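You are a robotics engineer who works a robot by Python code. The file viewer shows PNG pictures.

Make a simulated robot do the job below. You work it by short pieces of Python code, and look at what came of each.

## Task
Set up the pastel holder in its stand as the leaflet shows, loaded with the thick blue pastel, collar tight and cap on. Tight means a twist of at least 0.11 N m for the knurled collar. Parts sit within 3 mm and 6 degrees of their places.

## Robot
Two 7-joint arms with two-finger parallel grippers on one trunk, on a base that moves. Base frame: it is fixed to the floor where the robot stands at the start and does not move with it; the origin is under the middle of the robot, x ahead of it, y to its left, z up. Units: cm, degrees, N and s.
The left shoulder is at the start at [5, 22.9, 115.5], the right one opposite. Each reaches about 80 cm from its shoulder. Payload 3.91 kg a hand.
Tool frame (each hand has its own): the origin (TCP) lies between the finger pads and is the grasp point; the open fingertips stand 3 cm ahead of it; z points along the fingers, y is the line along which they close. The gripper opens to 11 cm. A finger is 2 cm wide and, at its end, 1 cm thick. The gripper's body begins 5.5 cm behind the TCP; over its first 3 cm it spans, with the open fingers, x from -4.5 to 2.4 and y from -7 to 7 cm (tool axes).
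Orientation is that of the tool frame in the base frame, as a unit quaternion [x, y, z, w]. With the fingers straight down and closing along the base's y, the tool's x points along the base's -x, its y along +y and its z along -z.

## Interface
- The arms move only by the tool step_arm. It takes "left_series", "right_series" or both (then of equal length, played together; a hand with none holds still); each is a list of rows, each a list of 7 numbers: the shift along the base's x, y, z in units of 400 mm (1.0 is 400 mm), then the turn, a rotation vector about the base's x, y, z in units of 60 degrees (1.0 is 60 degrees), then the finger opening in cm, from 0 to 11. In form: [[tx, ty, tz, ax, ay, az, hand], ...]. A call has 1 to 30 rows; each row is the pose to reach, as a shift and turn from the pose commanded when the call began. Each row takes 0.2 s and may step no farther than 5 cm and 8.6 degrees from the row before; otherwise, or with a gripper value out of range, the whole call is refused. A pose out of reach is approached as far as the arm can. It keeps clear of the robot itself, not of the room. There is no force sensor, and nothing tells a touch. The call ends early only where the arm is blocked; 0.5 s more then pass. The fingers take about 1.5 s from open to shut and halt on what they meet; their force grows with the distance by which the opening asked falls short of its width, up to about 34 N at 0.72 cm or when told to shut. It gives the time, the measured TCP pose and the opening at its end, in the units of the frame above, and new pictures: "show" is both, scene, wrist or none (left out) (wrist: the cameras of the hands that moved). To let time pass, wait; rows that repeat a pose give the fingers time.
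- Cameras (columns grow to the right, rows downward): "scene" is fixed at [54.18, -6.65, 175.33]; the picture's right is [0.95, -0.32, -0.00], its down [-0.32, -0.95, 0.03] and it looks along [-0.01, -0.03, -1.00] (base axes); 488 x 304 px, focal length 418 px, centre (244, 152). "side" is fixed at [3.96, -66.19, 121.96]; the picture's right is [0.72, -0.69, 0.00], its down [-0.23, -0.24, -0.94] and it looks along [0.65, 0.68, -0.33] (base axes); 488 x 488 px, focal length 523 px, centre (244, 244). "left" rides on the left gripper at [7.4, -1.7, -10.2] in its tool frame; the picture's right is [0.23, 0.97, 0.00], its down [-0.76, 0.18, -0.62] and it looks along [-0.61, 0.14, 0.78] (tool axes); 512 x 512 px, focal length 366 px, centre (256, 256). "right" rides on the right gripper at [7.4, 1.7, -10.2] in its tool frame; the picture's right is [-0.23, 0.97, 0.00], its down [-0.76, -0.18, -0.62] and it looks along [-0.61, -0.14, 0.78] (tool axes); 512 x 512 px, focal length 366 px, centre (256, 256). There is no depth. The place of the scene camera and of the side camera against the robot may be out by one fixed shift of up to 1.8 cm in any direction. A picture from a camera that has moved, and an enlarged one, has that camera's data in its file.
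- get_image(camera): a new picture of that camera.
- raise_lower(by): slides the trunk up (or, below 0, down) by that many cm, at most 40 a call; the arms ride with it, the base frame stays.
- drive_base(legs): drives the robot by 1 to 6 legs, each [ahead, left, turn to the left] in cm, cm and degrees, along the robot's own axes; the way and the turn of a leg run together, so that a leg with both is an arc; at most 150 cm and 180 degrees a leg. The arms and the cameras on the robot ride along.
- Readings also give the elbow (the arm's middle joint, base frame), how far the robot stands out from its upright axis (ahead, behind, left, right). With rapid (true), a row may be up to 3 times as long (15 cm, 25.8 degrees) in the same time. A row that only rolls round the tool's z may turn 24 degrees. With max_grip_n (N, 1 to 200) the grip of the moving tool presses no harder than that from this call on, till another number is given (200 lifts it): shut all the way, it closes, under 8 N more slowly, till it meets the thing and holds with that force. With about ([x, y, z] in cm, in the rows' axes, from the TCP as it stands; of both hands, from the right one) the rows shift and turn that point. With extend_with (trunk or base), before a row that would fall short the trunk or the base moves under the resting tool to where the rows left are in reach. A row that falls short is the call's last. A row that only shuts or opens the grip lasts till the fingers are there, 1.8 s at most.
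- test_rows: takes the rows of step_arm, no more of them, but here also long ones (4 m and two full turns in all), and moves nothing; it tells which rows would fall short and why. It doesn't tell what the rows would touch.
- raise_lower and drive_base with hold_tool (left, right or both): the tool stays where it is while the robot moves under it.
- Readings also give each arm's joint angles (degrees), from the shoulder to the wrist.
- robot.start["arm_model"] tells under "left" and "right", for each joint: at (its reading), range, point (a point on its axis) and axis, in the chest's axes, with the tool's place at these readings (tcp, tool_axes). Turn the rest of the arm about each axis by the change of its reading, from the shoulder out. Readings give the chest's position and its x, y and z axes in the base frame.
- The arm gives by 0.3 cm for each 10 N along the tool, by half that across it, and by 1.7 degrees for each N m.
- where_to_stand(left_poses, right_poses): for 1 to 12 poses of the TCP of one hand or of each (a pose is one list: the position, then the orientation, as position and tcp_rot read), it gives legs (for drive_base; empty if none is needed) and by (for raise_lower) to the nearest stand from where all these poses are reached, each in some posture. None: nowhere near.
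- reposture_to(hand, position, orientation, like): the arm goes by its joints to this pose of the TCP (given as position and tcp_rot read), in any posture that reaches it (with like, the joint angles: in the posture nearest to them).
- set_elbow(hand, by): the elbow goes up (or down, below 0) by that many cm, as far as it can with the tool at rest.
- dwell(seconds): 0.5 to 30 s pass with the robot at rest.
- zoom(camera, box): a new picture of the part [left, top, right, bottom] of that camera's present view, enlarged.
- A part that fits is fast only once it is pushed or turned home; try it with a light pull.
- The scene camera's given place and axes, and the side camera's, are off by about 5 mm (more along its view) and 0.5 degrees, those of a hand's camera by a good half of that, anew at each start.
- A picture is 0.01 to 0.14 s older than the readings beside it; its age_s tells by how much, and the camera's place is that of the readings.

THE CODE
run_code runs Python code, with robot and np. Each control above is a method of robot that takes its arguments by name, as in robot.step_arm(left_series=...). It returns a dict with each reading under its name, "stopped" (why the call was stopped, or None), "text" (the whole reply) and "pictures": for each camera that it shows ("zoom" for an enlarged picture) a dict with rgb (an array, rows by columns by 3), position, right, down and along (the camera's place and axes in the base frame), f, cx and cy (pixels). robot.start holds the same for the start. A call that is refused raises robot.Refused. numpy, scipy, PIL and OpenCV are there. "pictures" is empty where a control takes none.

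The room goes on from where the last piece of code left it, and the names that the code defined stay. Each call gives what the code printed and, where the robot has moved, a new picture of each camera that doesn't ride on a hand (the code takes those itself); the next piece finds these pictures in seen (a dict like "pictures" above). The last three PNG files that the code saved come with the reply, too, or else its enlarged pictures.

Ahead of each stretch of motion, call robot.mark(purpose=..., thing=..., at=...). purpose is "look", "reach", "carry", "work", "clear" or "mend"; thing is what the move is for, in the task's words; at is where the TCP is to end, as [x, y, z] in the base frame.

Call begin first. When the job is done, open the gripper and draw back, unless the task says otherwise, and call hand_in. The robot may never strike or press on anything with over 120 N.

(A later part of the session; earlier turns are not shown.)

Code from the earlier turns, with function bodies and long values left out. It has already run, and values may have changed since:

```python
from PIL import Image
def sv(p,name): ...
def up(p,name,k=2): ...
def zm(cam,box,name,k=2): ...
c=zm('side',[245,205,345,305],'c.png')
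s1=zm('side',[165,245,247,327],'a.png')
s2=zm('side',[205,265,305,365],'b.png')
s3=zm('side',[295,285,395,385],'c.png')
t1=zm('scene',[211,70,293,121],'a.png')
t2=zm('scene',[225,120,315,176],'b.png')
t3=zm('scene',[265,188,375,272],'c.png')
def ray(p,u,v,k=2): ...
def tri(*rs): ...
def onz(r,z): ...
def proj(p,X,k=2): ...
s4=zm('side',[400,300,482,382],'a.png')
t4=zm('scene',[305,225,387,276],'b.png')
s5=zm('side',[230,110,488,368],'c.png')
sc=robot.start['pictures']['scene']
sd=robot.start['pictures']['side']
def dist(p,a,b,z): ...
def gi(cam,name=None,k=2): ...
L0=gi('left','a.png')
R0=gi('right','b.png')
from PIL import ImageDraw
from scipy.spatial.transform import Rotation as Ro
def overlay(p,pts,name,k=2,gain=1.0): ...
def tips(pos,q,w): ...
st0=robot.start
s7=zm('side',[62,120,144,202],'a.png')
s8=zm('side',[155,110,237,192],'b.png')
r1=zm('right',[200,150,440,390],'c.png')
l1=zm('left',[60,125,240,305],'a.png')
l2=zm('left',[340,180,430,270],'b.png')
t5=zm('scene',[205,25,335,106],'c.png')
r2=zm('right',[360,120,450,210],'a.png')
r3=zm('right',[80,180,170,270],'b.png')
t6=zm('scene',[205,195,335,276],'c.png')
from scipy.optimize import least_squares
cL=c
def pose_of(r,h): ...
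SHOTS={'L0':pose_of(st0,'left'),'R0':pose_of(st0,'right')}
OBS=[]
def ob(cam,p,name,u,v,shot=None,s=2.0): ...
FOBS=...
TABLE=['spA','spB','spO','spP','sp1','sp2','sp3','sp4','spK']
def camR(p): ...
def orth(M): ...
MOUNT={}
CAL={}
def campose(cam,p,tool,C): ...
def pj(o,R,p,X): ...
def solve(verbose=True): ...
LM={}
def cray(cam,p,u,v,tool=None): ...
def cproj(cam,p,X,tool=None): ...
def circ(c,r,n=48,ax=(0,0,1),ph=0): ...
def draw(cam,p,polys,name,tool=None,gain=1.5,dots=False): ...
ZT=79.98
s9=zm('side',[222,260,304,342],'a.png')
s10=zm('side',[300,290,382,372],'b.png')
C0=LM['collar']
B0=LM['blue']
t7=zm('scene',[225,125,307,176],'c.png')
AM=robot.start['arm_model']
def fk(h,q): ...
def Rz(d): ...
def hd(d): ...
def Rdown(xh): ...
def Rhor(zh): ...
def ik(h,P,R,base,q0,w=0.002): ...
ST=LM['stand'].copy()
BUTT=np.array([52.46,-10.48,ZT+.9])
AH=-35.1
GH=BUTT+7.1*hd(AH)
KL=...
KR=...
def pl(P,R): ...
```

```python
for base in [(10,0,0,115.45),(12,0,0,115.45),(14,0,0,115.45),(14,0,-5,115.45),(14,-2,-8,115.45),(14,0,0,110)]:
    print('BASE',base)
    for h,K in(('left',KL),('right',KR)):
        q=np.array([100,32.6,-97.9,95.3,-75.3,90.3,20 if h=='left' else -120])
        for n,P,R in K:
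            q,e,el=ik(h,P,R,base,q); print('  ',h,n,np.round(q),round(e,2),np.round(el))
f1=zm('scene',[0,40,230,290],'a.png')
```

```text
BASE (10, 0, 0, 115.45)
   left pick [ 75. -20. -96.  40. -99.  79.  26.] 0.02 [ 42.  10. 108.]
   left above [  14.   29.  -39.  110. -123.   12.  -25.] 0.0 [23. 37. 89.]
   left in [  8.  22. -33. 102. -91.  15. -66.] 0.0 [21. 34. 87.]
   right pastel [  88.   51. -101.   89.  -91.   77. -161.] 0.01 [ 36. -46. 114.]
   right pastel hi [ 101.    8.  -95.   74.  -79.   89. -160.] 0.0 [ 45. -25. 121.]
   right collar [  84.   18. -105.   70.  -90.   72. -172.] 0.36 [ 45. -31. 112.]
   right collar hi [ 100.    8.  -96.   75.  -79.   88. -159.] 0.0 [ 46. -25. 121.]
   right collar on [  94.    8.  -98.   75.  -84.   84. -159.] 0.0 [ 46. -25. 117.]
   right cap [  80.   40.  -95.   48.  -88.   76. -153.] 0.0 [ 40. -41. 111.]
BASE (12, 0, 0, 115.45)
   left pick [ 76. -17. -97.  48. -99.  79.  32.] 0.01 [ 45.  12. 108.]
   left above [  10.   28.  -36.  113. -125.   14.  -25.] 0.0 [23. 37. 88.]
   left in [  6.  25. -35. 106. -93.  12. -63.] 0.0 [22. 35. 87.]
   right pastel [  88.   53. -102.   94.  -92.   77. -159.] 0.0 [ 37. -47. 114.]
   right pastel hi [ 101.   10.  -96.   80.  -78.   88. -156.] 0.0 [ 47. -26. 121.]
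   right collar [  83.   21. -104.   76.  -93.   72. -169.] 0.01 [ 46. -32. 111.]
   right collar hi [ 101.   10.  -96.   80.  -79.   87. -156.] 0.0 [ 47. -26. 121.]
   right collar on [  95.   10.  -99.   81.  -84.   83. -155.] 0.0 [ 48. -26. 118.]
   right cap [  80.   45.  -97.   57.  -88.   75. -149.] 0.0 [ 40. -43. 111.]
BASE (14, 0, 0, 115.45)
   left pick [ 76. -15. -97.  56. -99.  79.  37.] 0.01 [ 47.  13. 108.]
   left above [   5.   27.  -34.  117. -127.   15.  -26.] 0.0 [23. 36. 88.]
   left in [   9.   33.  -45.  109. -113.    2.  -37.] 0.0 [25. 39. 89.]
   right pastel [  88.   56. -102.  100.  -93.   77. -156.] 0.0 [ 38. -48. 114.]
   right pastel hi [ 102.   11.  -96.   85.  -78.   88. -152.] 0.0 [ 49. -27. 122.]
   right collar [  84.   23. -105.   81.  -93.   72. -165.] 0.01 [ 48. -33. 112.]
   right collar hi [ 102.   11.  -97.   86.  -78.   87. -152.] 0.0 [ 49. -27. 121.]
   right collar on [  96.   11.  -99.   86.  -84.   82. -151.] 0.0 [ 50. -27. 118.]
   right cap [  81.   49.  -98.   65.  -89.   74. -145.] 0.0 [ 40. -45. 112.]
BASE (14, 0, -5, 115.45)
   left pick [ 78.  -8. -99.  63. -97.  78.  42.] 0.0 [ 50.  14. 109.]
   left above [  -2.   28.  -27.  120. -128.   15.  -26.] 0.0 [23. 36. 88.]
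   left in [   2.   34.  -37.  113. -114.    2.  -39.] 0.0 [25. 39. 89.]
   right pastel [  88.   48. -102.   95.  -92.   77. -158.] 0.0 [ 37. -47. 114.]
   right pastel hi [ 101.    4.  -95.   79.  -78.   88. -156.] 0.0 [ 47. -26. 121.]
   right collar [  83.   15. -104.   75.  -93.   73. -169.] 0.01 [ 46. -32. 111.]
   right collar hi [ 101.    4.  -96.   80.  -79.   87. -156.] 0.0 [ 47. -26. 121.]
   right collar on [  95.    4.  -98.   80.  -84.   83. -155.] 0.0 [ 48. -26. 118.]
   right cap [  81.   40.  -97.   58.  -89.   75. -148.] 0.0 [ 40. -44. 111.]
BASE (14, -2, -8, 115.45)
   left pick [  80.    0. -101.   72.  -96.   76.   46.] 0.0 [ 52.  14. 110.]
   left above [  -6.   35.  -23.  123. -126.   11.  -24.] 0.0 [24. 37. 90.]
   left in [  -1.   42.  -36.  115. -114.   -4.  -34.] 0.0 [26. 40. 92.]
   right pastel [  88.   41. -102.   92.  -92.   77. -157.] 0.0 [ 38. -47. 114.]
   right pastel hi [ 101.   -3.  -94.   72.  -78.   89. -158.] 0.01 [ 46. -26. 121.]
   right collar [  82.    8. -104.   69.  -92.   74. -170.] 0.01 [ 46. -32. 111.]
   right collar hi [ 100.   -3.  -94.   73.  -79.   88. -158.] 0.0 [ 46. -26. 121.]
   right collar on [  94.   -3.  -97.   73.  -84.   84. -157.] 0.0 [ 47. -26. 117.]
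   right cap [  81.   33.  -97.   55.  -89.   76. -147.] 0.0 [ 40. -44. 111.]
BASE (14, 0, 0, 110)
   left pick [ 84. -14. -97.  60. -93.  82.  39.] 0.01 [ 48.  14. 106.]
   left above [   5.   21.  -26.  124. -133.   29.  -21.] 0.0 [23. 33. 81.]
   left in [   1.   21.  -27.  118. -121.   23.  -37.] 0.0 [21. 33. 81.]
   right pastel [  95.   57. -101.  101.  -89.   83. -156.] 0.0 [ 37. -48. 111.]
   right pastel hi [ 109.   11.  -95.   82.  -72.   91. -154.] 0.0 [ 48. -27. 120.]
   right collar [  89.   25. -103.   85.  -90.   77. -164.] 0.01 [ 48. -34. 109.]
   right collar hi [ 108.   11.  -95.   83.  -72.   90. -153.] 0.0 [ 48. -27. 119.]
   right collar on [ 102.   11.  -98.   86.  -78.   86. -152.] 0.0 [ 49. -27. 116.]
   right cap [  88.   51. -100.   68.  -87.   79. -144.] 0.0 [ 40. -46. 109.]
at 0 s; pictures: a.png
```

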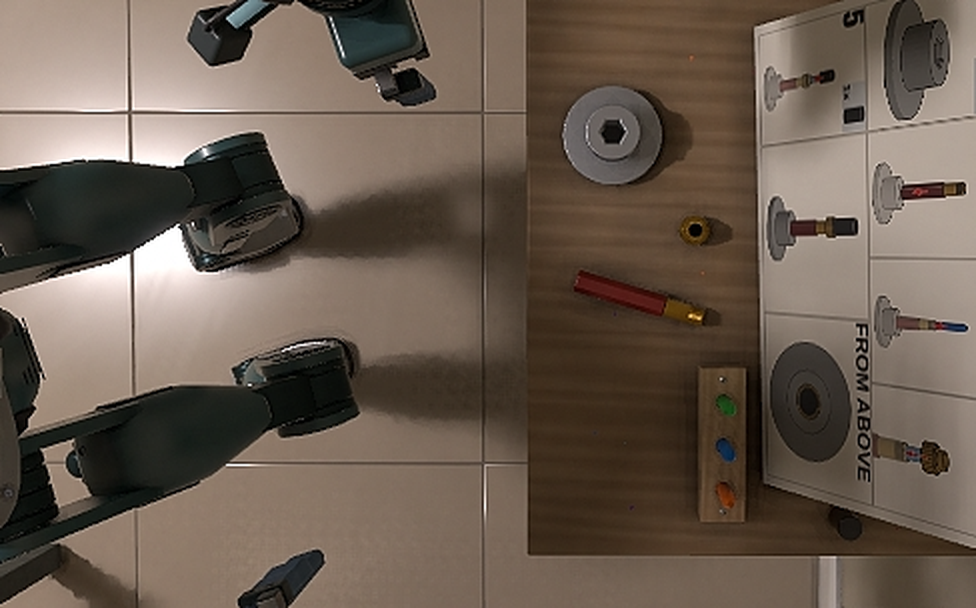

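```python
print(L0['position'],l1['position'],l2['position'],R0['position'],r1['position'])
robot.mark(purpose='reach',thing='pastel holder',at=[float(GH[0]),float(GH[1]),ZT+3.25])
r=robot.drive_base(legs=[[14,0,-5]])
print(r['text'])
```

```text
[ 39.72  10.73 115.12] [ 39.72  10.73 115.12] [ 39.72  10.73 115.12] [ 24.85 -24.57 125.89] [ 24.85 -24.57 125.89]
clock: 1.6
left_position: [61.7, 7.62, 104.93]
left_tcp_rot: [0.043, 0.999, 0.0, 0.0]
left_width: 11.01
left_joint angles: [107.4, 32.6, -97.9, 95.3, -75.3, 90.3, -118.2]
left_elbow: [48.21, 34.28, 123.72]
right_position: [43.8, -29.68, 115.3]
right_tcp_rot: [0.043, 0.999, 0.0, 0.001]
right_width: 10.98
right_joint angles: [-8.8, 129.3, 32.8, 121.4, -46.7, 85.2, -135.7]
right_elbow: [19.77, -47.47, 135.39]
trunk travel left (down, up): [-37.5, 12.8]
robot x, y, heading: [14.07, -0.39, -5.1]
stands out: [51.6, 29.5, 44.3, 53.6]
chest position: [13.96, -0.62, 115.52]
chest axes: [[0.9962, -0.0875, -0.0005], [0.0875, 0.9962, 0.0], [0.0005, 0.0, 1.0]]
at 2 s; pictures: scene, side
```

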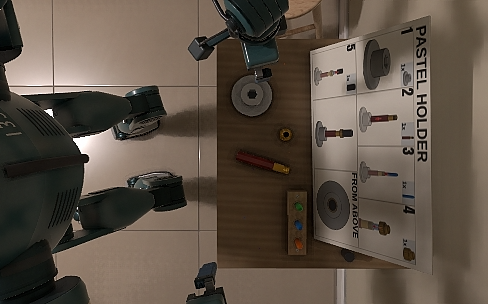

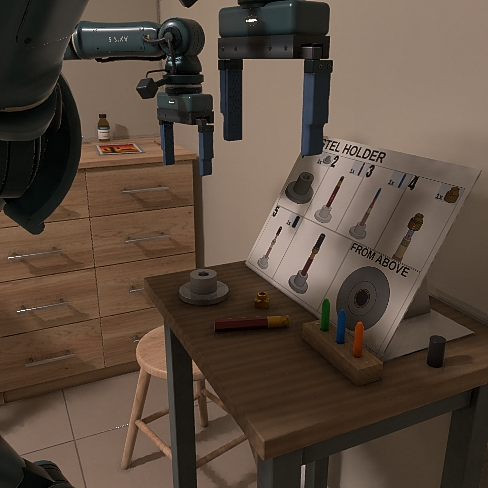

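```python
from scipy.spatial.transform import Slerp
CMD={}; LAST={'r':r}
def est(r,h,p=None):
    P,R=pose_of(r,h)
    if p is not None:
        Rc=orth(camR(p))@MOUNT[h][1].T
        R=Ro.from_matrix([R,Rc]).mean().as_matrix()
        P=(P+np.array(p['position'])-R@MOUNT[h][0])/2
    return P,R
L1=gi('left'); R1=gi('right')
for h,p in(('left',L1),('right',R1)):
    P,R=est(r,h,p); print(h,pose_of(r,h)[0],np.array(p['position'])-R@MOUNT[h][0],Ro.from_matrix(R@Rdown(175).T).as_rotvec(degrees=True))
    CMD[h]=[P,Rdown(175),11.0]
def dense(start,wps,blend=2.0):
    # polyline of poses -> dense samples with rounded corners
    pts=[start]+list(wps); P=[];Rs=[];W=[]
    for a,b in zip(pts[:-1],pts[1:]):
        rv=Ro.from_matrix(b[1]@a[1].T).as_rotvec()
        n=max(2,int(max(np.linalg.norm(np.array(b[0])-a[0])/0.1,np.degrees(np.linalg.norm(rv))/0.25)))
        for t in np.arange(n)/n:
            P.append(np.array(a[0])*(1-t)+np.array(b[0])*t); Rs.append(Ro.from_rotvec(rv*t).as_matrix()@a[1]); W.append(a[2]*(1-t)+b[2]*t)
    P.append(np.array(pts[-1][0],float));Rs.append(pts[-1][1]);W.append(pts[-1][2])
    P=np.array(P);Rs=np.array(Rs);W=np.array(W); k=int(blend/0.1)
    if len(wps)>1 and k>0:
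        P2=P.copy();R2=Rs.copy()
        for i in range(len(P)):
            m=min(k,i,len(P)-1-i); P2[i]=P[i-m:i+m+1].mean(0); R2[i]=orth(Rs[i-m:i+m+1].mean(0))
        P,Rs=P2,R2
    return P,Rs,W
def plan(h,wps,v=3.5,w=8.0,blend=2.0,start=None,ease=True):
    start=start or CMD[h]
    P,Rs,W=dense(start,wps,blend)
    ds=np.maximum(np.linalg.norm(np.diff(P,axis=0),axis=1)/v,np.degrees((Ro.from_matrix(Rs[1:])*Ro.from_matrix(Rs[:-1]).inv()).magnitude())/w)+1e-9
    s=np.concatenate([[0],np.cumsum(ds)]); T=s[-1]
    if ease and T>2: 
        m=int(np.ceil(T-1.4)); st=np.array([.5]+[1]*max(m,1)+[.6,.3])
    else: st=np.ones(max(1,int(np.ceil(T-1e-6))))
    ss=np.cumsum(st)/st.sum()*T; out=[]
    for x in ss:
        i=min(max(np.searchsorted(s,x),1),len(s)-1); t=min(1,(x-s[i-1])/(s[i]-s[i-1]))
        out.append((P[i-1]*(1-t)+P[i]*t,orth(Rs[i-1]*(1-t)+Rs[i]*t),W[i-1]*(1-t)+W[i]*t))
    return out
def rows(h,poses):
    P0,R0_,_=CMD[h]
    return [[*map(float,(p-P0)/40),*map(float,Ro.from_matrix(R@R0_.T).as_rotvec(degrees=True)/60),float(np.clip(w,0,11))] for p,R,w in poses]
def brief(r,hs):
    for h in hs:
        P,R=pose_of(r,h); print(h,'pos',P,'cmd',CMD[h][0],'rot err',Ro.from_matrix(R@CMD[h][1].T).as_rotvec(degrees=True),'w',r[h+'_width'],'q',r[h+'_joint angles'],'elbow',r[h+'_elbow'])
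    print('t',r['clock'],'chest',r['chest position'],'stopped',r['stopped'])
def run(left=None,right=None,**kw):
    seq={h:list(p) for h,p in(('left',left),('right',right)) if p}
    n=max(len(p) for p in seq.values())
    for h in seq: seq[h]+= [seq[h][-1]]*(n-len(seq[h]))
    for i in range(0,n,30):
        r=robot.step_arm(**{h+'_series':rows(h,p[i:i+30]) for h,p in seq.items()},**kw)
        LAST['r']=r
        for h,p in seq.items(): CMD[h]=list(p[min(i+30,n)-1])
        if r['stopped']: print(r['text']); break
    brief(r,seq); return r
def test(h,poses): print(robot.test_rows(**{h+'_series':rows(h,poses)})['text'])
def G(x,y,z): return np.array([x,y,z],float)
pre=(G(*GH[:2],88.5),Rdown(AH),4.6)
pL=plan('left',[pre]); print(len(pL)); test('left',pL)
HH=-48.7
ab=(G(*ST[:2],94)-2.3*hd(HH),Rhor(HH),0)
p2=plan('left',[(G(*GH[:2],89),Rdown(AH),0),ab],start=[G(*GH[:2],83.3),Rdown(AH),0])
test('left',[pre,(G(*GH[:2],83.3),Rdown(AH),4.6)]+p2+[(ab[0]-G(0,0,5.7),ab[1],0)])
```

```text
left [ 61.7    7.62 104.93] [ 61.865   7.687 104.977] [ 0.06   0.029 -0.018]
right [ 43.8  -29.68 115.3 ] [ 43.831 -29.604 115.524] [-0.018 -0.028  0.058]
21
every row is in reach
every row is in reach
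at 2 s; pictures: scene, side
```

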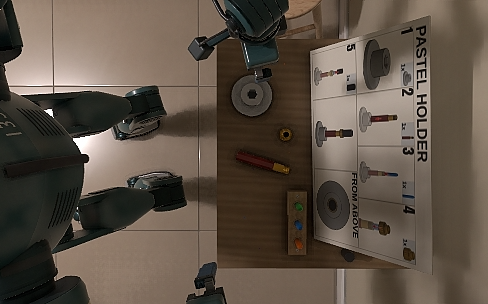

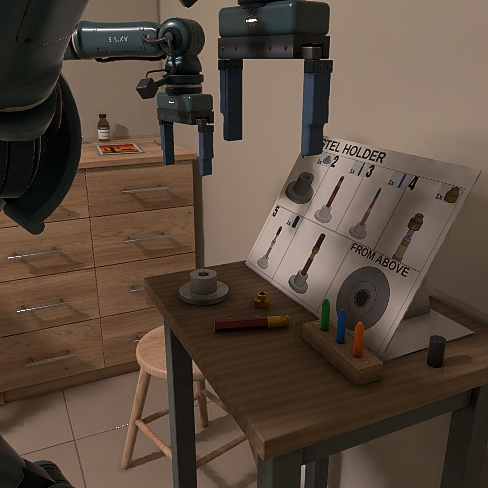

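```python
SHOTS['L1']=pose_of(r,'left'); SHOTS['R1']=pose_of(r,'right')
r4=robot.zoom(camera='right',box=[170,60,430,320])['pictures']['zoom']
robot.mark(purpose='reach',thing='pastel holder',at=[float(GH[0]),float(GH[1]),ZT+3.25])
r=run(left=pL)
L2=gi('left'); SHOTS['L2']=pose_of(r,'left')
def holder_polys(butt,a,ycorner):
    a=a/np.linalg.norm(a); e1=ycorner-a*(ycorner@a); e1/=np.linalg.norm(e1); e2=np.cross(a,e1)
    hx=lambda s:[butt+a*s+1.03*(np.cos(t)*e1+np.sin(t)*e2) for t in np.radians(np.arange(0,361,60))]
    A,B=hx(0),hx(8.38)
    return [A,B]+[[x,y] for x,y in zip(A,B)]+[circ(butt+a*12.05,.82,ax=a)]
draw('left',L2,holder_polys(BUTT,hd(AH),hd(AH+90))+[[LM[n]] for n in LM],'a.png',SHOTS['L2'])
draw('right',r4,[[LM[n]] for n in LM],'b.png',SHOTS['R1'])
s11=zm('side',[195,240,305,350],'c.png')
draw('side',s11,[[X] for X in tips(r['left_position'],r['left_tcp_rot'],r['left_width']+.17)],'c.png')
```

```text
left pos [ 58.34 -14.69  88.61] cmd [ 58.269 -14.563  88.5  ] rot err [0.253 0.04  0.296] w 4.6 q [94.4, -8.4, -112.2, 68.1, -76.8, 70.9, 43.6] elbow [50.31, 12.8, 117.25]
t 6.4 chest [13.95, -0.55, 115.28] stopped None
at 6 s; pictures: scene, side, a.png, b.png, c.png
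```

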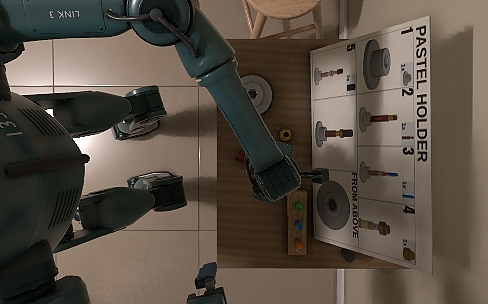

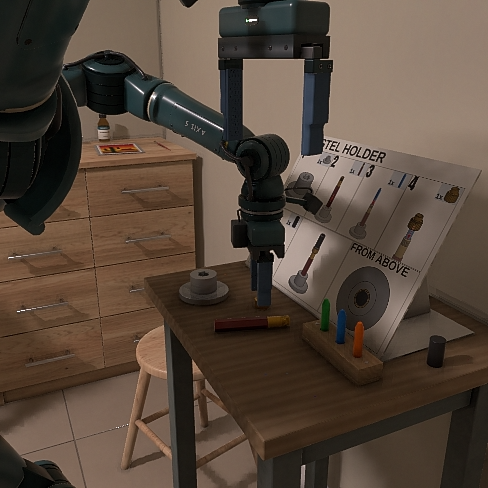

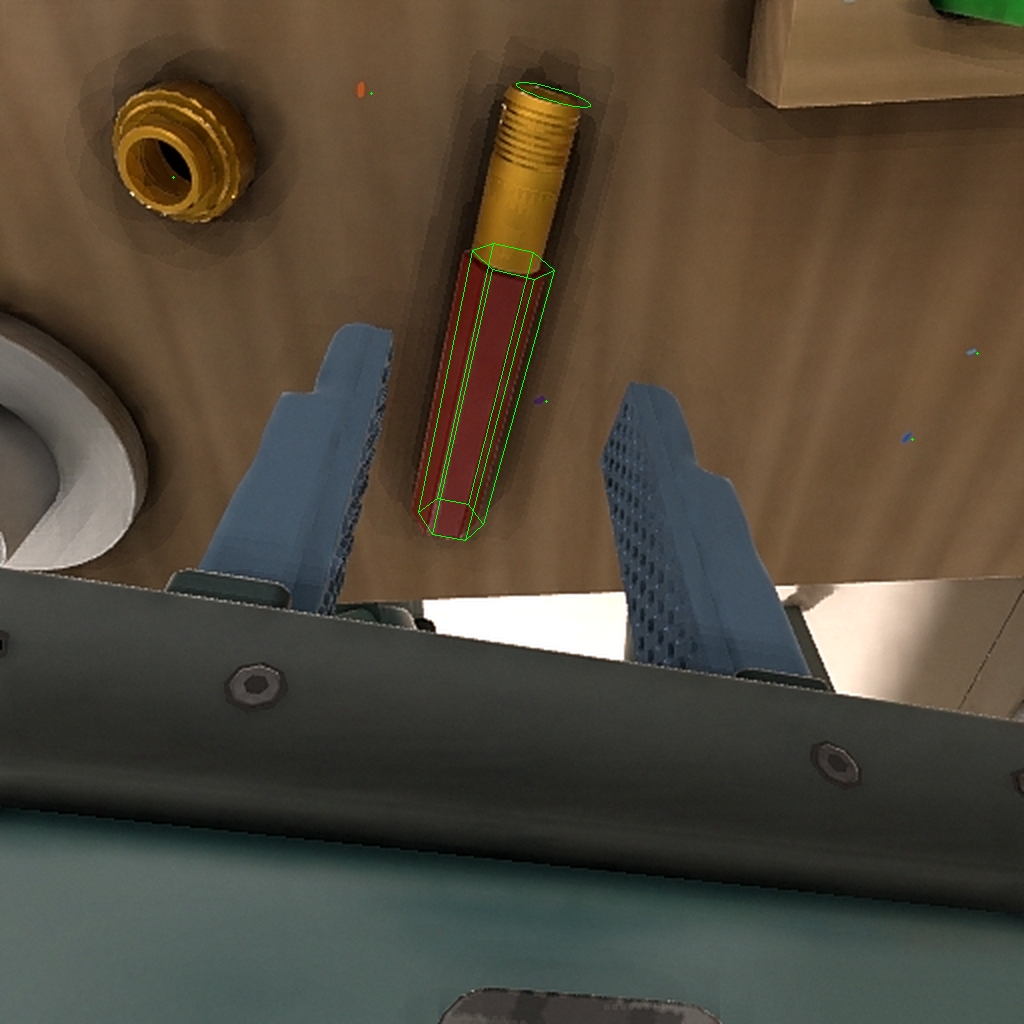

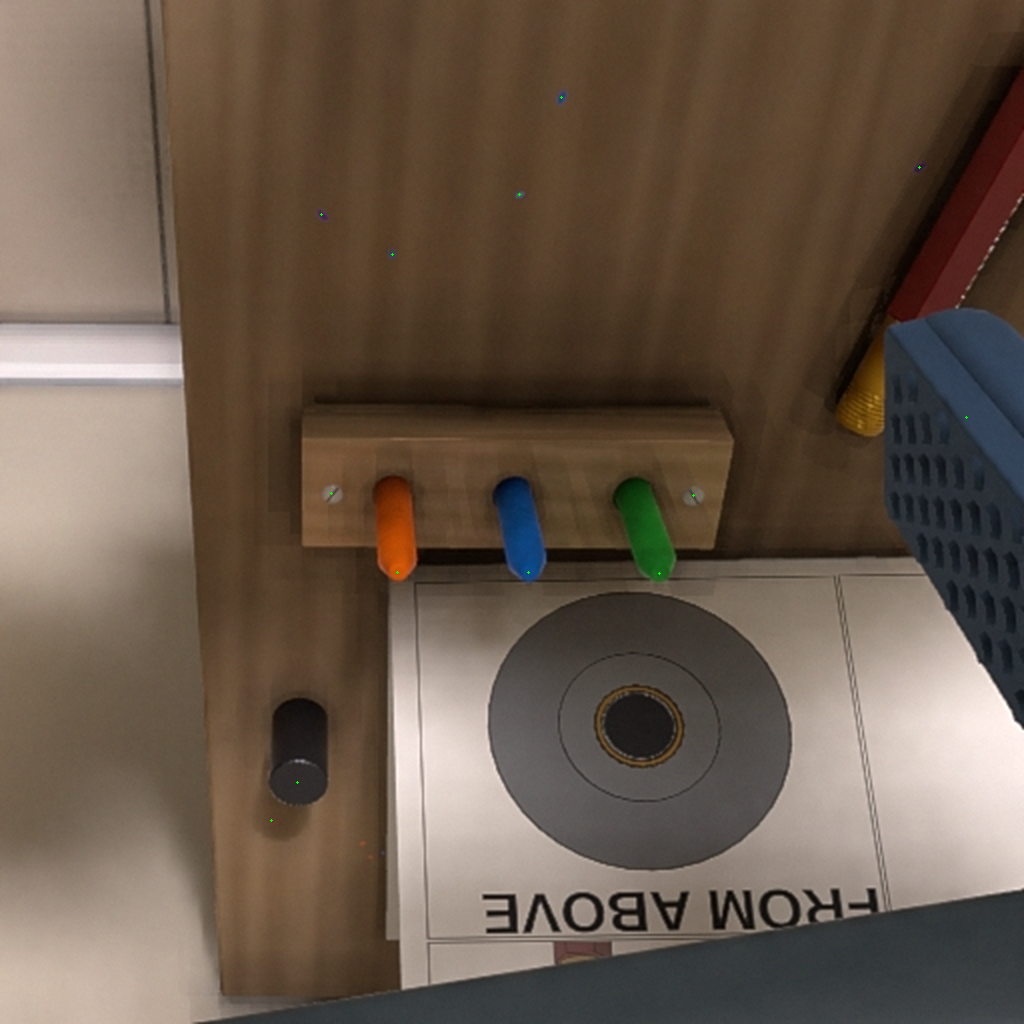

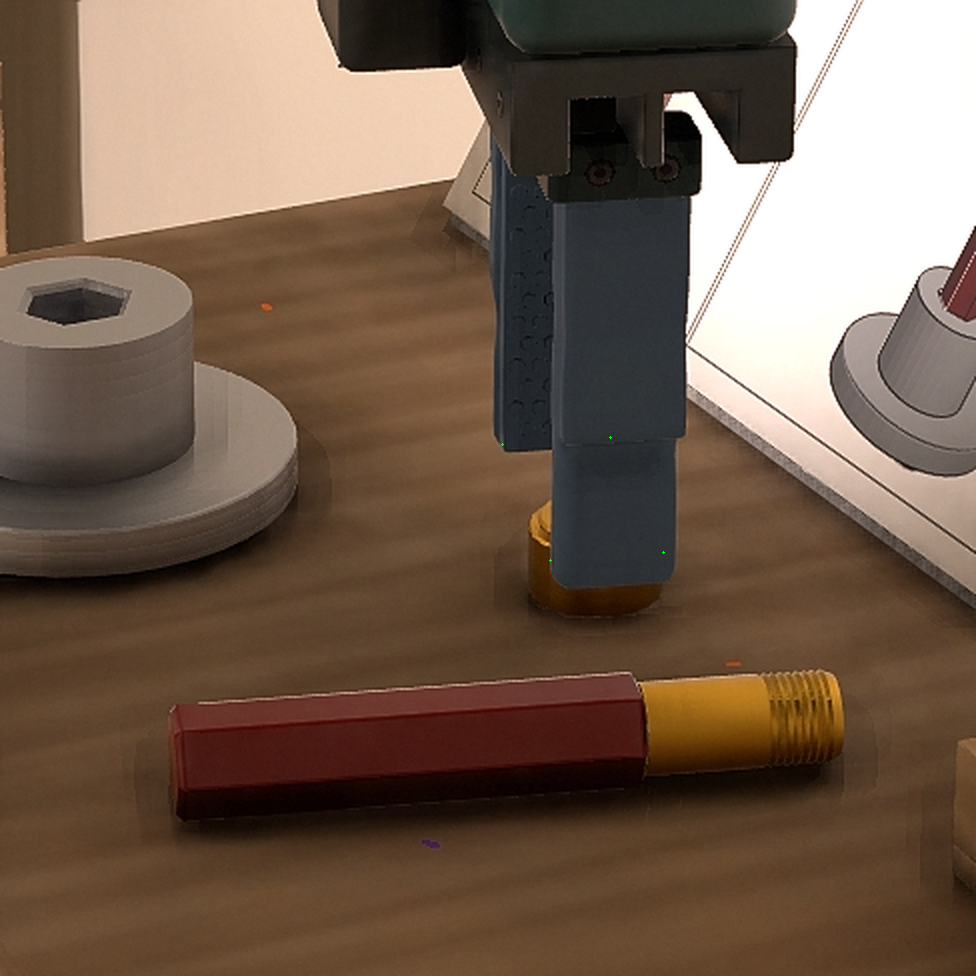

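```python
def blob(p,u,v,rad=22):
    a=np.asarray(p['rgb']).astype(float); x,y=int(u/2),int(v/2); k=rad//2
    y0,x0=max(y-k,0),max(x-k,0); w=a[y0:y+k+1,x0:x+k+1]
    ch=w/(w.sum(2,keepdims=True)+20); d=np.linalg.norm(ch-np.median(ch.reshape(-1,3),0),axis=2)
    m=np.clip(d-0.45*d.max(),0,None); yy,xx=np.mgrid[:w.shape[0],:w.shape[1]]
    return 2*((m*xx).sum()/m.sum()+x0+.5),2*((m*yy).sum()/m.sum()+y0+.5),d.max()
def zat(cam,X,tool=None,size=86):
    base={'scene':sc,'side':sd,'left':L0,'right':R0}[cam]; u,v=cproj(cam,base,X,tool)/2
    H,W=base['rgb'].shape[:2]; sw=size; sh=size*H/W
    l=float(np.clip(u-sw/2,0,W-sw)); t=float(np.clip(v-sh/2,0,H-sh))
    return robot.zoom(camera=cam,box=[round(l),round(t),round(l)+round(sw),round(t)+round(sh)])['pictures']['zoom']
for n,(u,v) in dict(spO=(361,90),spP=(540,400),sp1=(907,438),sp2=(971,352)).items():
    bu,bv,q=blob(L2,u,v); print(n,bu,bv,q); ob('left',L2,n,bu,bv,'L2',s=1.0)
ob('left',L2,'collar',161,172,'L2',s=1.5)
for n,(u,v) in dict(spP=(919,167),sp1=(561,97),sp2=(519,195),sp3=(391,254),sp4=(322,215)).items():
    bu,bv,q=blob(r4,u,v); print(n,bu,bv,q); ob('right',r4,n,bu,bv,'R1',s=1.5)
ob('right',r4,'sc1',693,496,'R1');ob('right',r4,'sc2',332,494,'R1');ob('right',r4,'cap',298,782,'R1')
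l3=zm('left',[150,140,350,340],'a.png')
s12=zm('side',[222,255,304,337],'b.png')
draw('left',l3,[[X] for X in tips(r['left_position'],r['left_tcp_rot'],r['left_width']+.17)],'a.png',SHOTS['L2'])
draw('side',s12,[[X] for X in tips(r['left_position'],r['left_tcp_rot'],r['left_width']+.17)],'b.png',gain=2.2)
print([cproj('left',l3,X,SHOTS['L2']) for X in tips(r['left_position'],r['left_tcp_rot'],r['left_width']+.17)])
print([cproj('side',s12,X) for X in tips(r['left_position'],r['left_tcp_rot'],r['left_width']+.17)])
print(r['left_tcp_rot'],L2['position'],SHOTS['L2'][1].T@(L2['position']-SHOTS['L2'][0]),Ro.from_matrix(orth(camR(L2))@MOUNT['left'][1].T@SHOTS['L2'][1].T).as_rotvec(degrees=True))
```

```text
spO 361.0557462214723 89.74968550250848 0.2090050727924541
spP 539.625686815018 400.4320313451909 0.2347126742231629
sp1 906.7419352914461 437.8364515082071 0.3180507958948813
sp2 971.6214495817004 351.94963901850224 0.2063610302811457
spP 921.2332066463997 169.59566133902055 0.22662285116828015
sp1 561.8909148413758 97.64118971523519 0.34127793555754915
sp2 519.9895327124931 194.91853114567283 0.2135979436196599
sp3 392.0951632113847 254.01112588288188 0.23853176839590215
sp4 322.7090586975103 215.44014239364648 0.24073065146690845
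[array([846.27 , 255.884]), array([769.261, 461.653]), array([238.211, 126.645]), array([206.224, 352.128])]
[array([569.172, 562.399]), array([416.663, 572.94 ]), array([497.11 , 408.434]), array([352.341, 417.87 ])]
[0.954, -0.299, -0.001, -0.002] [ 65.44 -17.37  98.66] [  7.328  -1.884 -10.067] [-0.13   0.036 -0.003]
at 6 s; pictures: a.png, b.png
```

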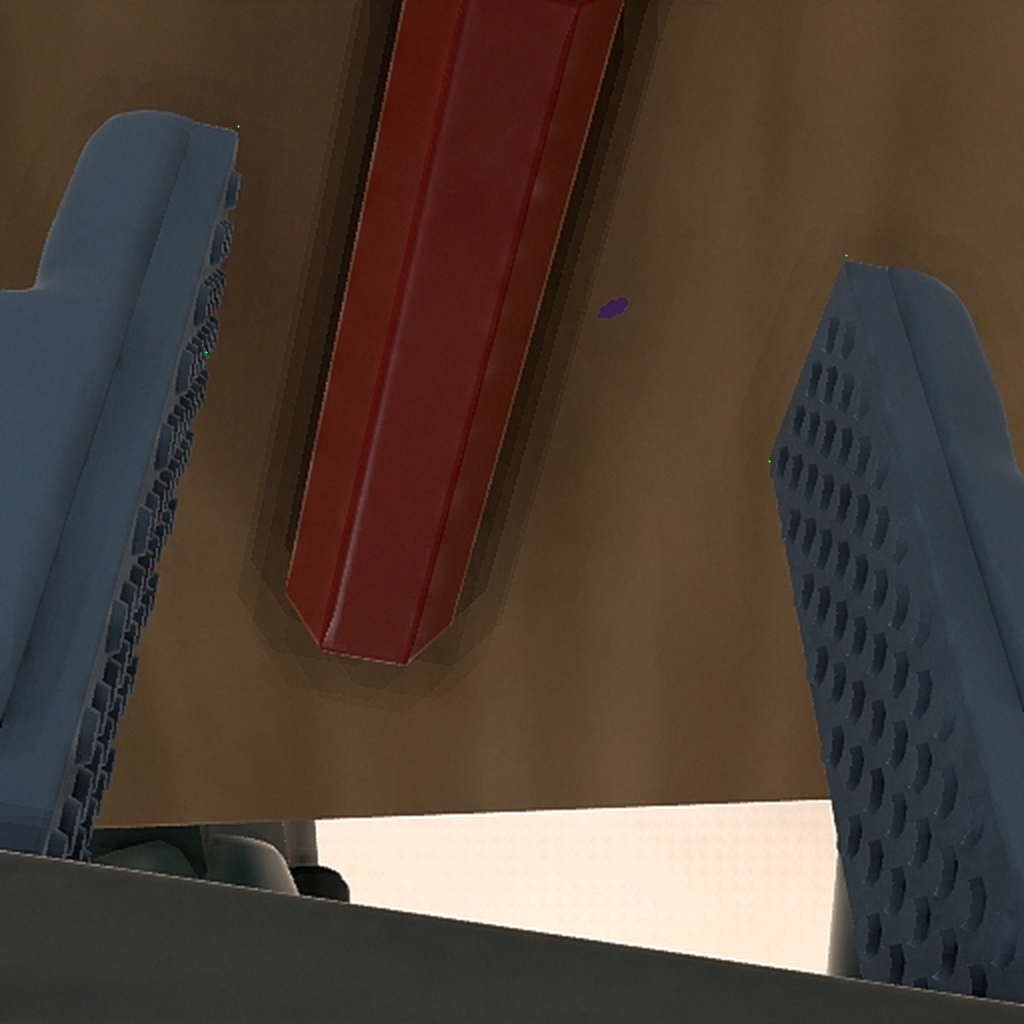

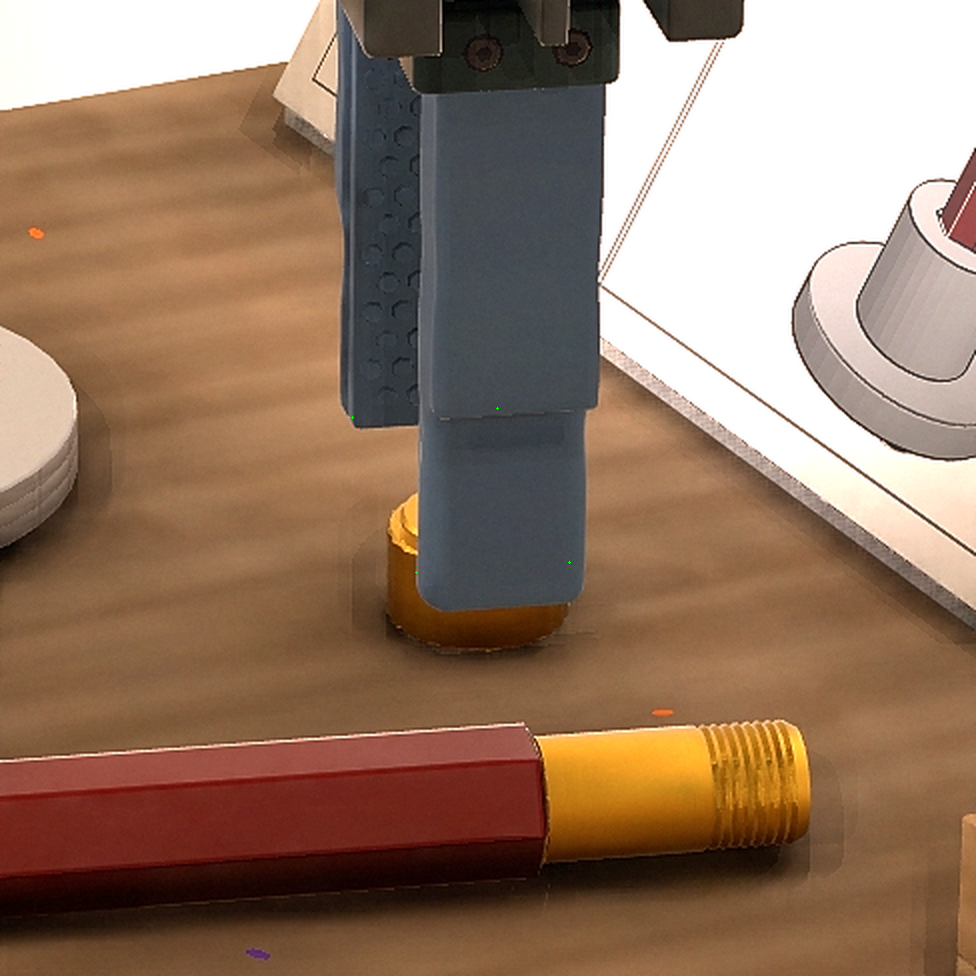

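```python
def tp(h,p):
    R=orth(camR(p))@MOUNT[h][1].T; return np.array(p['position'])-R@MOUNT[h][0],R
SHOTS.update(L0=tp('left',L0),R0=tp('right',R0),L1=tp('left',L1),R1=tp('right',R1),L2=tp('left',L2))
FOBS+=[('left',l3,'L2',1,1,4.6,846,260),('left',l3,'L2',-1,1,4.6,769,465),('left',l3,'L2',1,-1,4.6,239,130),('side',s12,'L2',-1,-1,4.6,355,428)]
S=solve()
for k in S: print(k,S[k][0]-SHOTS[k][0],Ro.from_matrix(S[k][1]@SHOTS[k][1].T).as_rotvec(degrees=True))
ZT=CAL['zt']
draw('left',L2,holder_polys(BUTT,hd(AH),hd(AH+90))+[[LM[n]] for n in LM],'a.png',S['L2'])
for n,(u,v) in dict(b1=(162,311),b2=(131,412),e1=(587,437),e2=(556,541),t1=(770,503),t2=(750,583)).items(): print(n,onz(cray('scene',t7,u,v),ZT+.9))
for uv in [(286,594),(453,622),(402,0),(624,0)]: print(onz(cray('left',l3,*uv,S['L2']),ZT+.9))
print(S['L2'][0],CMD['left'][0])
```

```text
F side L0 1 -1 [2.501 4.093]
F left L2 -1 1 [ 0.517 -4.099]
cost 24.2107960077981
scene [ 0.232 -0.085 -0.273] [ 0.026 -0.17  -0.003]
side [-0.157  0.046  0.184] [-0.203  0.329 -0.268]
left [-0.096  0.019  0.146] [-0.617  0.102 -0.095]
right [-0.159 -0.029  0.03 ] [-0.206 -0.274 -0.056]
shift [ 0.644 -0.355 -0.744] fg [-0.019  0.071 -0.008] zt 79.8210267415759 0.07916510966374538
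blue [ 60.351 -28.653  87.557] [0.069 0.07  0.082]
cap [ 68.801 -39.136  83.826] [0.071 0.075 0.087]
collar [64.249 -9.299 82.286] [0.046 0.052 0.084]
green [ 61.636 -24.875  87.545] [0.067 0.069 0.083]
h0 [61.104  0.889 84.1  ] [0.051 0.055 0.079]
h1 [60.867  2.181 84.043] [0.05  0.054 0.079]
h2 [59.623  2.57  84.085] [0.05  0.054 0.078]
h3 [58.659  1.758 84.195] [0.055 0.056 0.112]
lc [75.542  5.6   80.877] [0.084 0.072 0.099]
orange [ 59.101 -32.459  87.553] [0.073 0.073 0.083]
sc1 [ 62.303 -22.966  82.506] [0.064 0.061 0.086]
sc2 [ 58.44  -34.363  82.52 ] [0.065 0.066 0.085]
sp1 [ 49.546 -24.254  79.819] [0.051 0.054 0.08 ]
sp2 [ 51.884 -26.096  79.82 ] [0.05  0.056 0.08 ]
sp3 [ 52.4   -30.368  79.821] [0.058 0.064 0.082]
sp4 [ 50.564 -32.084  79.821] [0.058 0.064 0.081]
spA [69.184  5.839 79.815] [0.068 0.067 0.081]
spB [74.216  2.794 79.812] [0.077 0.069 0.082]
spK [ 73.465 -42.002  79.822] [0.081 0.082 0.082]
spO [ 63.864 -13.346  79.826] [0.045 0.051 0.08 ]
spP [ 54.933 -14.298  79.834] [0.042 0.049 0.079]
stand [59.908  1.323 84.054] [0.053 0.06  0.081]
L0 [-0.014  0.045  0.084] [ 0.028 -0.004  0.01 ]
L1 [0. 0. 0.] [0. 0. 0.]
L2 [ 0.002 -0.048  0.008] [-0.057  0.008  0.011]
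R0 [ 0.001  0.004 -0.088] [ 0.002  0.021 -0.004]
R1 [ 0.01  -0.001 -0.006] [-0.027 -0.034  0.005]
b1 [53.162 -9.424 80.721]
b2 [ 51.998 -11.041  80.721]
e1 [ 59.992 -14.241  80.721]
e2 [ 58.813 -15.916  80.721]
t1 [ 62.867 -16.528  80.721]
t2 [ 62.03  -17.842  80.721]
[53.185 -9.391 80.721]
[ 52.021 -11.099  80.721]
[ 59.4   -13.726  80.721]
[ 58.603 -15.728  80.721]
[ 58.382 -14.568  88.483] [ 58.269 -14.563  88.5  ]
at 6 s; pictures: a.png
```

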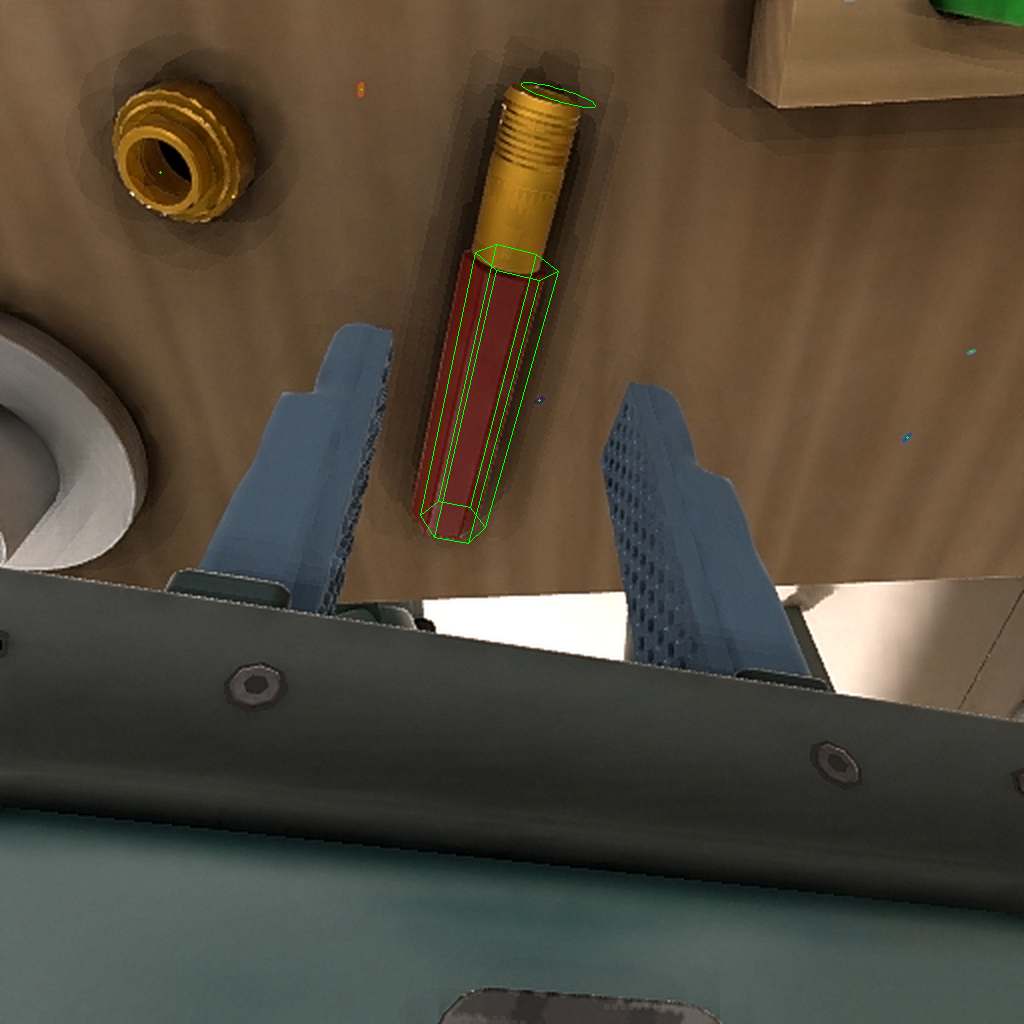

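```python
BUTT=G(52.59,-10.24,ZT+.9); AH=-35.4; ST=LM['stand'].copy()
g=G(58.27,-14.36,83.15)
robot.mark(purpose='reach',thing='pastel holder',at=list(map(float,g)))
p=plan('left',[(g,Rdown(-35.7),3.8)],v=2.0)
r=run(left=p+[(g,Rdown(-35.7),3.8),(g,Rdown(-35.7),0)],max_grip_n=25)
L3=gi('left'); T=tp('left',L3); print(T[0],Ro.from_matrix(T[1]@Rdown(AH).T).as_rotvec(degrees=True))
draw('left',L3,holder_polys(BUTT,hd(AH),hd(AH+90)),'a.png',T)
s13=zm('side',[205,270,305,370],'b.png')
draw('side',s13,holder_polys(BUTT,hd(AH),hd(AH+90)),'b.png',gain=2)
```

```text
left pos [ 58.2  -14.25  84.48] cmd [ 58.27 -14.36  83.15] rot err [ 0.51  -0.285  0.315] w 0.0 q [89.9, -9.5, -114.9, 65.6, -79.5, 68.0, 42.6] elbow [50.55, 11.95, 114.59]
t 9.7 chest [13.81, -0.58, 115.4] stopped None
[ 58.234 -14.255  84.392] [ 0.559 -0.306 -0.119]
at 10 s; pictures: scene, side, a.png, b.png
```

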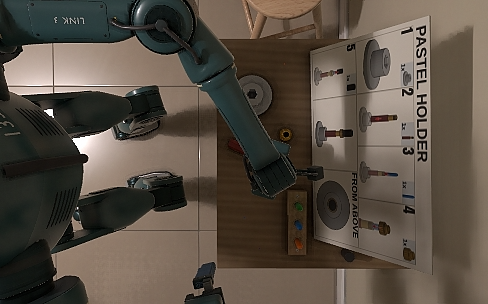

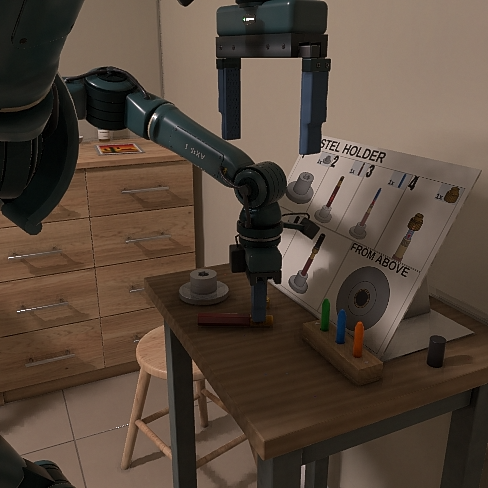

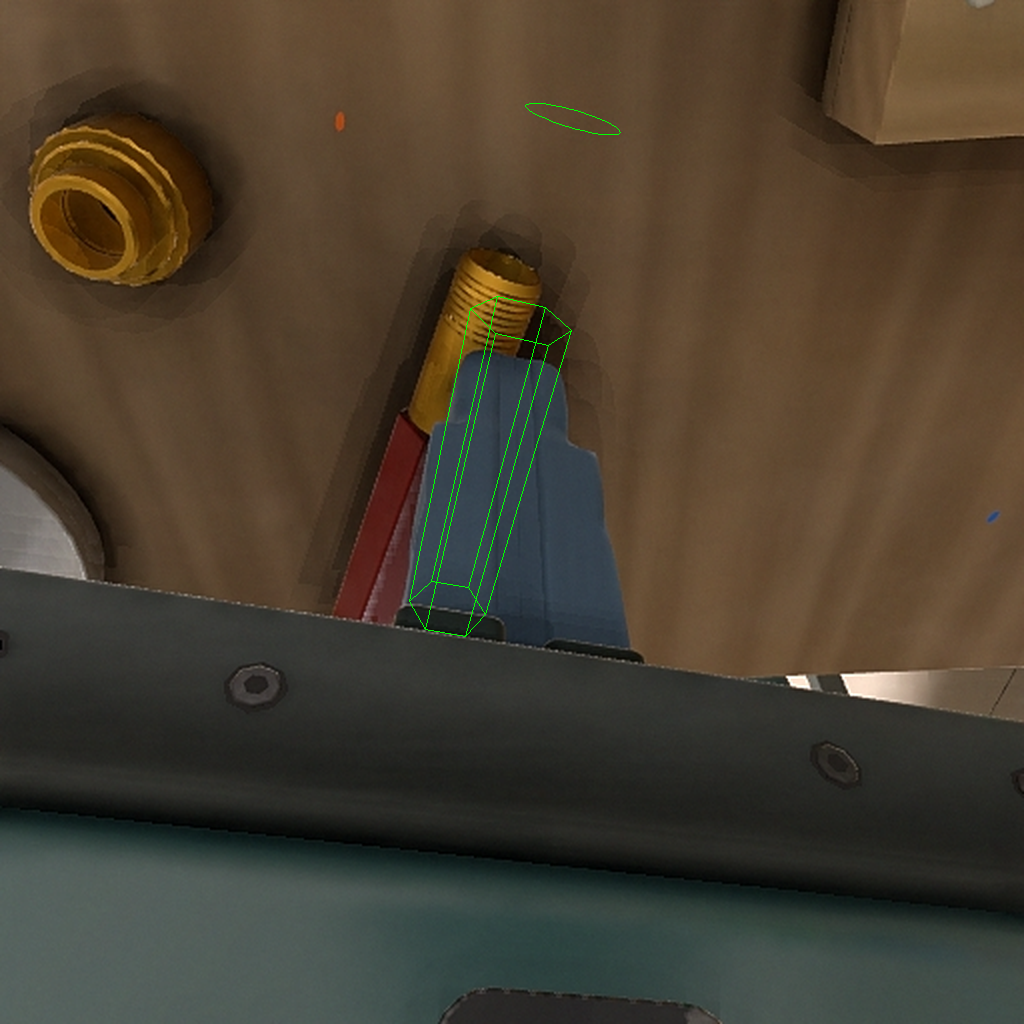

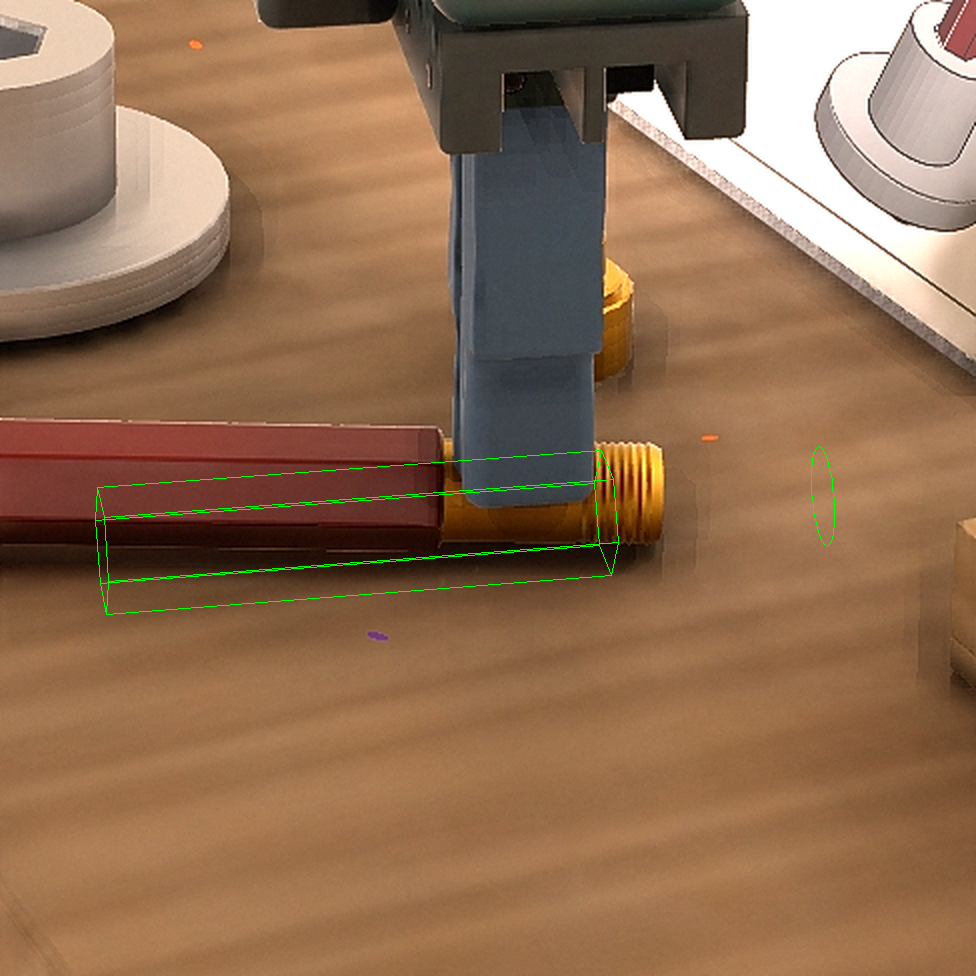

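```python
print(r['text'])
s14=zm('side',[190,280,280,370],'a.png'); draw('side',s14,[],'a.png',gain=2.2)
l4=zm('left',[150,110,350,310],'b.png'); draw('left',l4,[[X] for X in tips(T[0],Ro.from_matrix(T[1]).as_quat(),0.14)],'b.png',T,gain=1.8)
t8=zm('scene',[205,115,305,177],'c.png')
for n in('spO','sp1'): print(n,cproj('left',L3,LM[n],T),blob(L3,*cproj('left',L3,LM[n],T)))
```

```text
clock: 9.7
left_position: [58.2, -14.25, 84.48]
left_tcp_rot: [0.953, -0.304, 0.001, -0.005]
left_width: 0.0
left_joint angles: [89.9, -9.5, -114.9, 65.6, -79.5, 68.0, 42.6]
left_elbow: [50.55, 11.95, 114.59]
right_position: [43.6, -29.54, 115.47]
right_tcp_rot: [0.044, 0.999, 0.0, 0.002]
right_width: 10.98
right_joint angles: [-8.8, 129.3, 32.9, 121.4, -46.7, 85.3, -135.7]
right_elbow: [19.5, -47.47, 135.39]
left joints allow a turn about the tool's z of: [210.0, -130.0]
trunk travel left (down, up): [-37.5, 12.8]
robot x, y, heading: [13.96, -0.51, -4.9]
stands out: [54.9, 29.5, 29.5, 53.5]
chest position: [13.81, -0.58, 115.4]
chest axes: [[0.9962, -0.0876, 0.0026], [0.0876, 0.9962, -0.0007], [-0.0025, 0.0009, 1.0]]
spO [338.247 116.001] (np.float64(339.983767804233), np.float64(121.70234589525617), np.float64(0.226514352841036))
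sp1 [996.64  515.104] (np.float64(993.1283230211293), np.float64(516.9349641612318), np.float64(0.3421023016237841))
at 10 s; pictures: a.png, b.png, c.png
```

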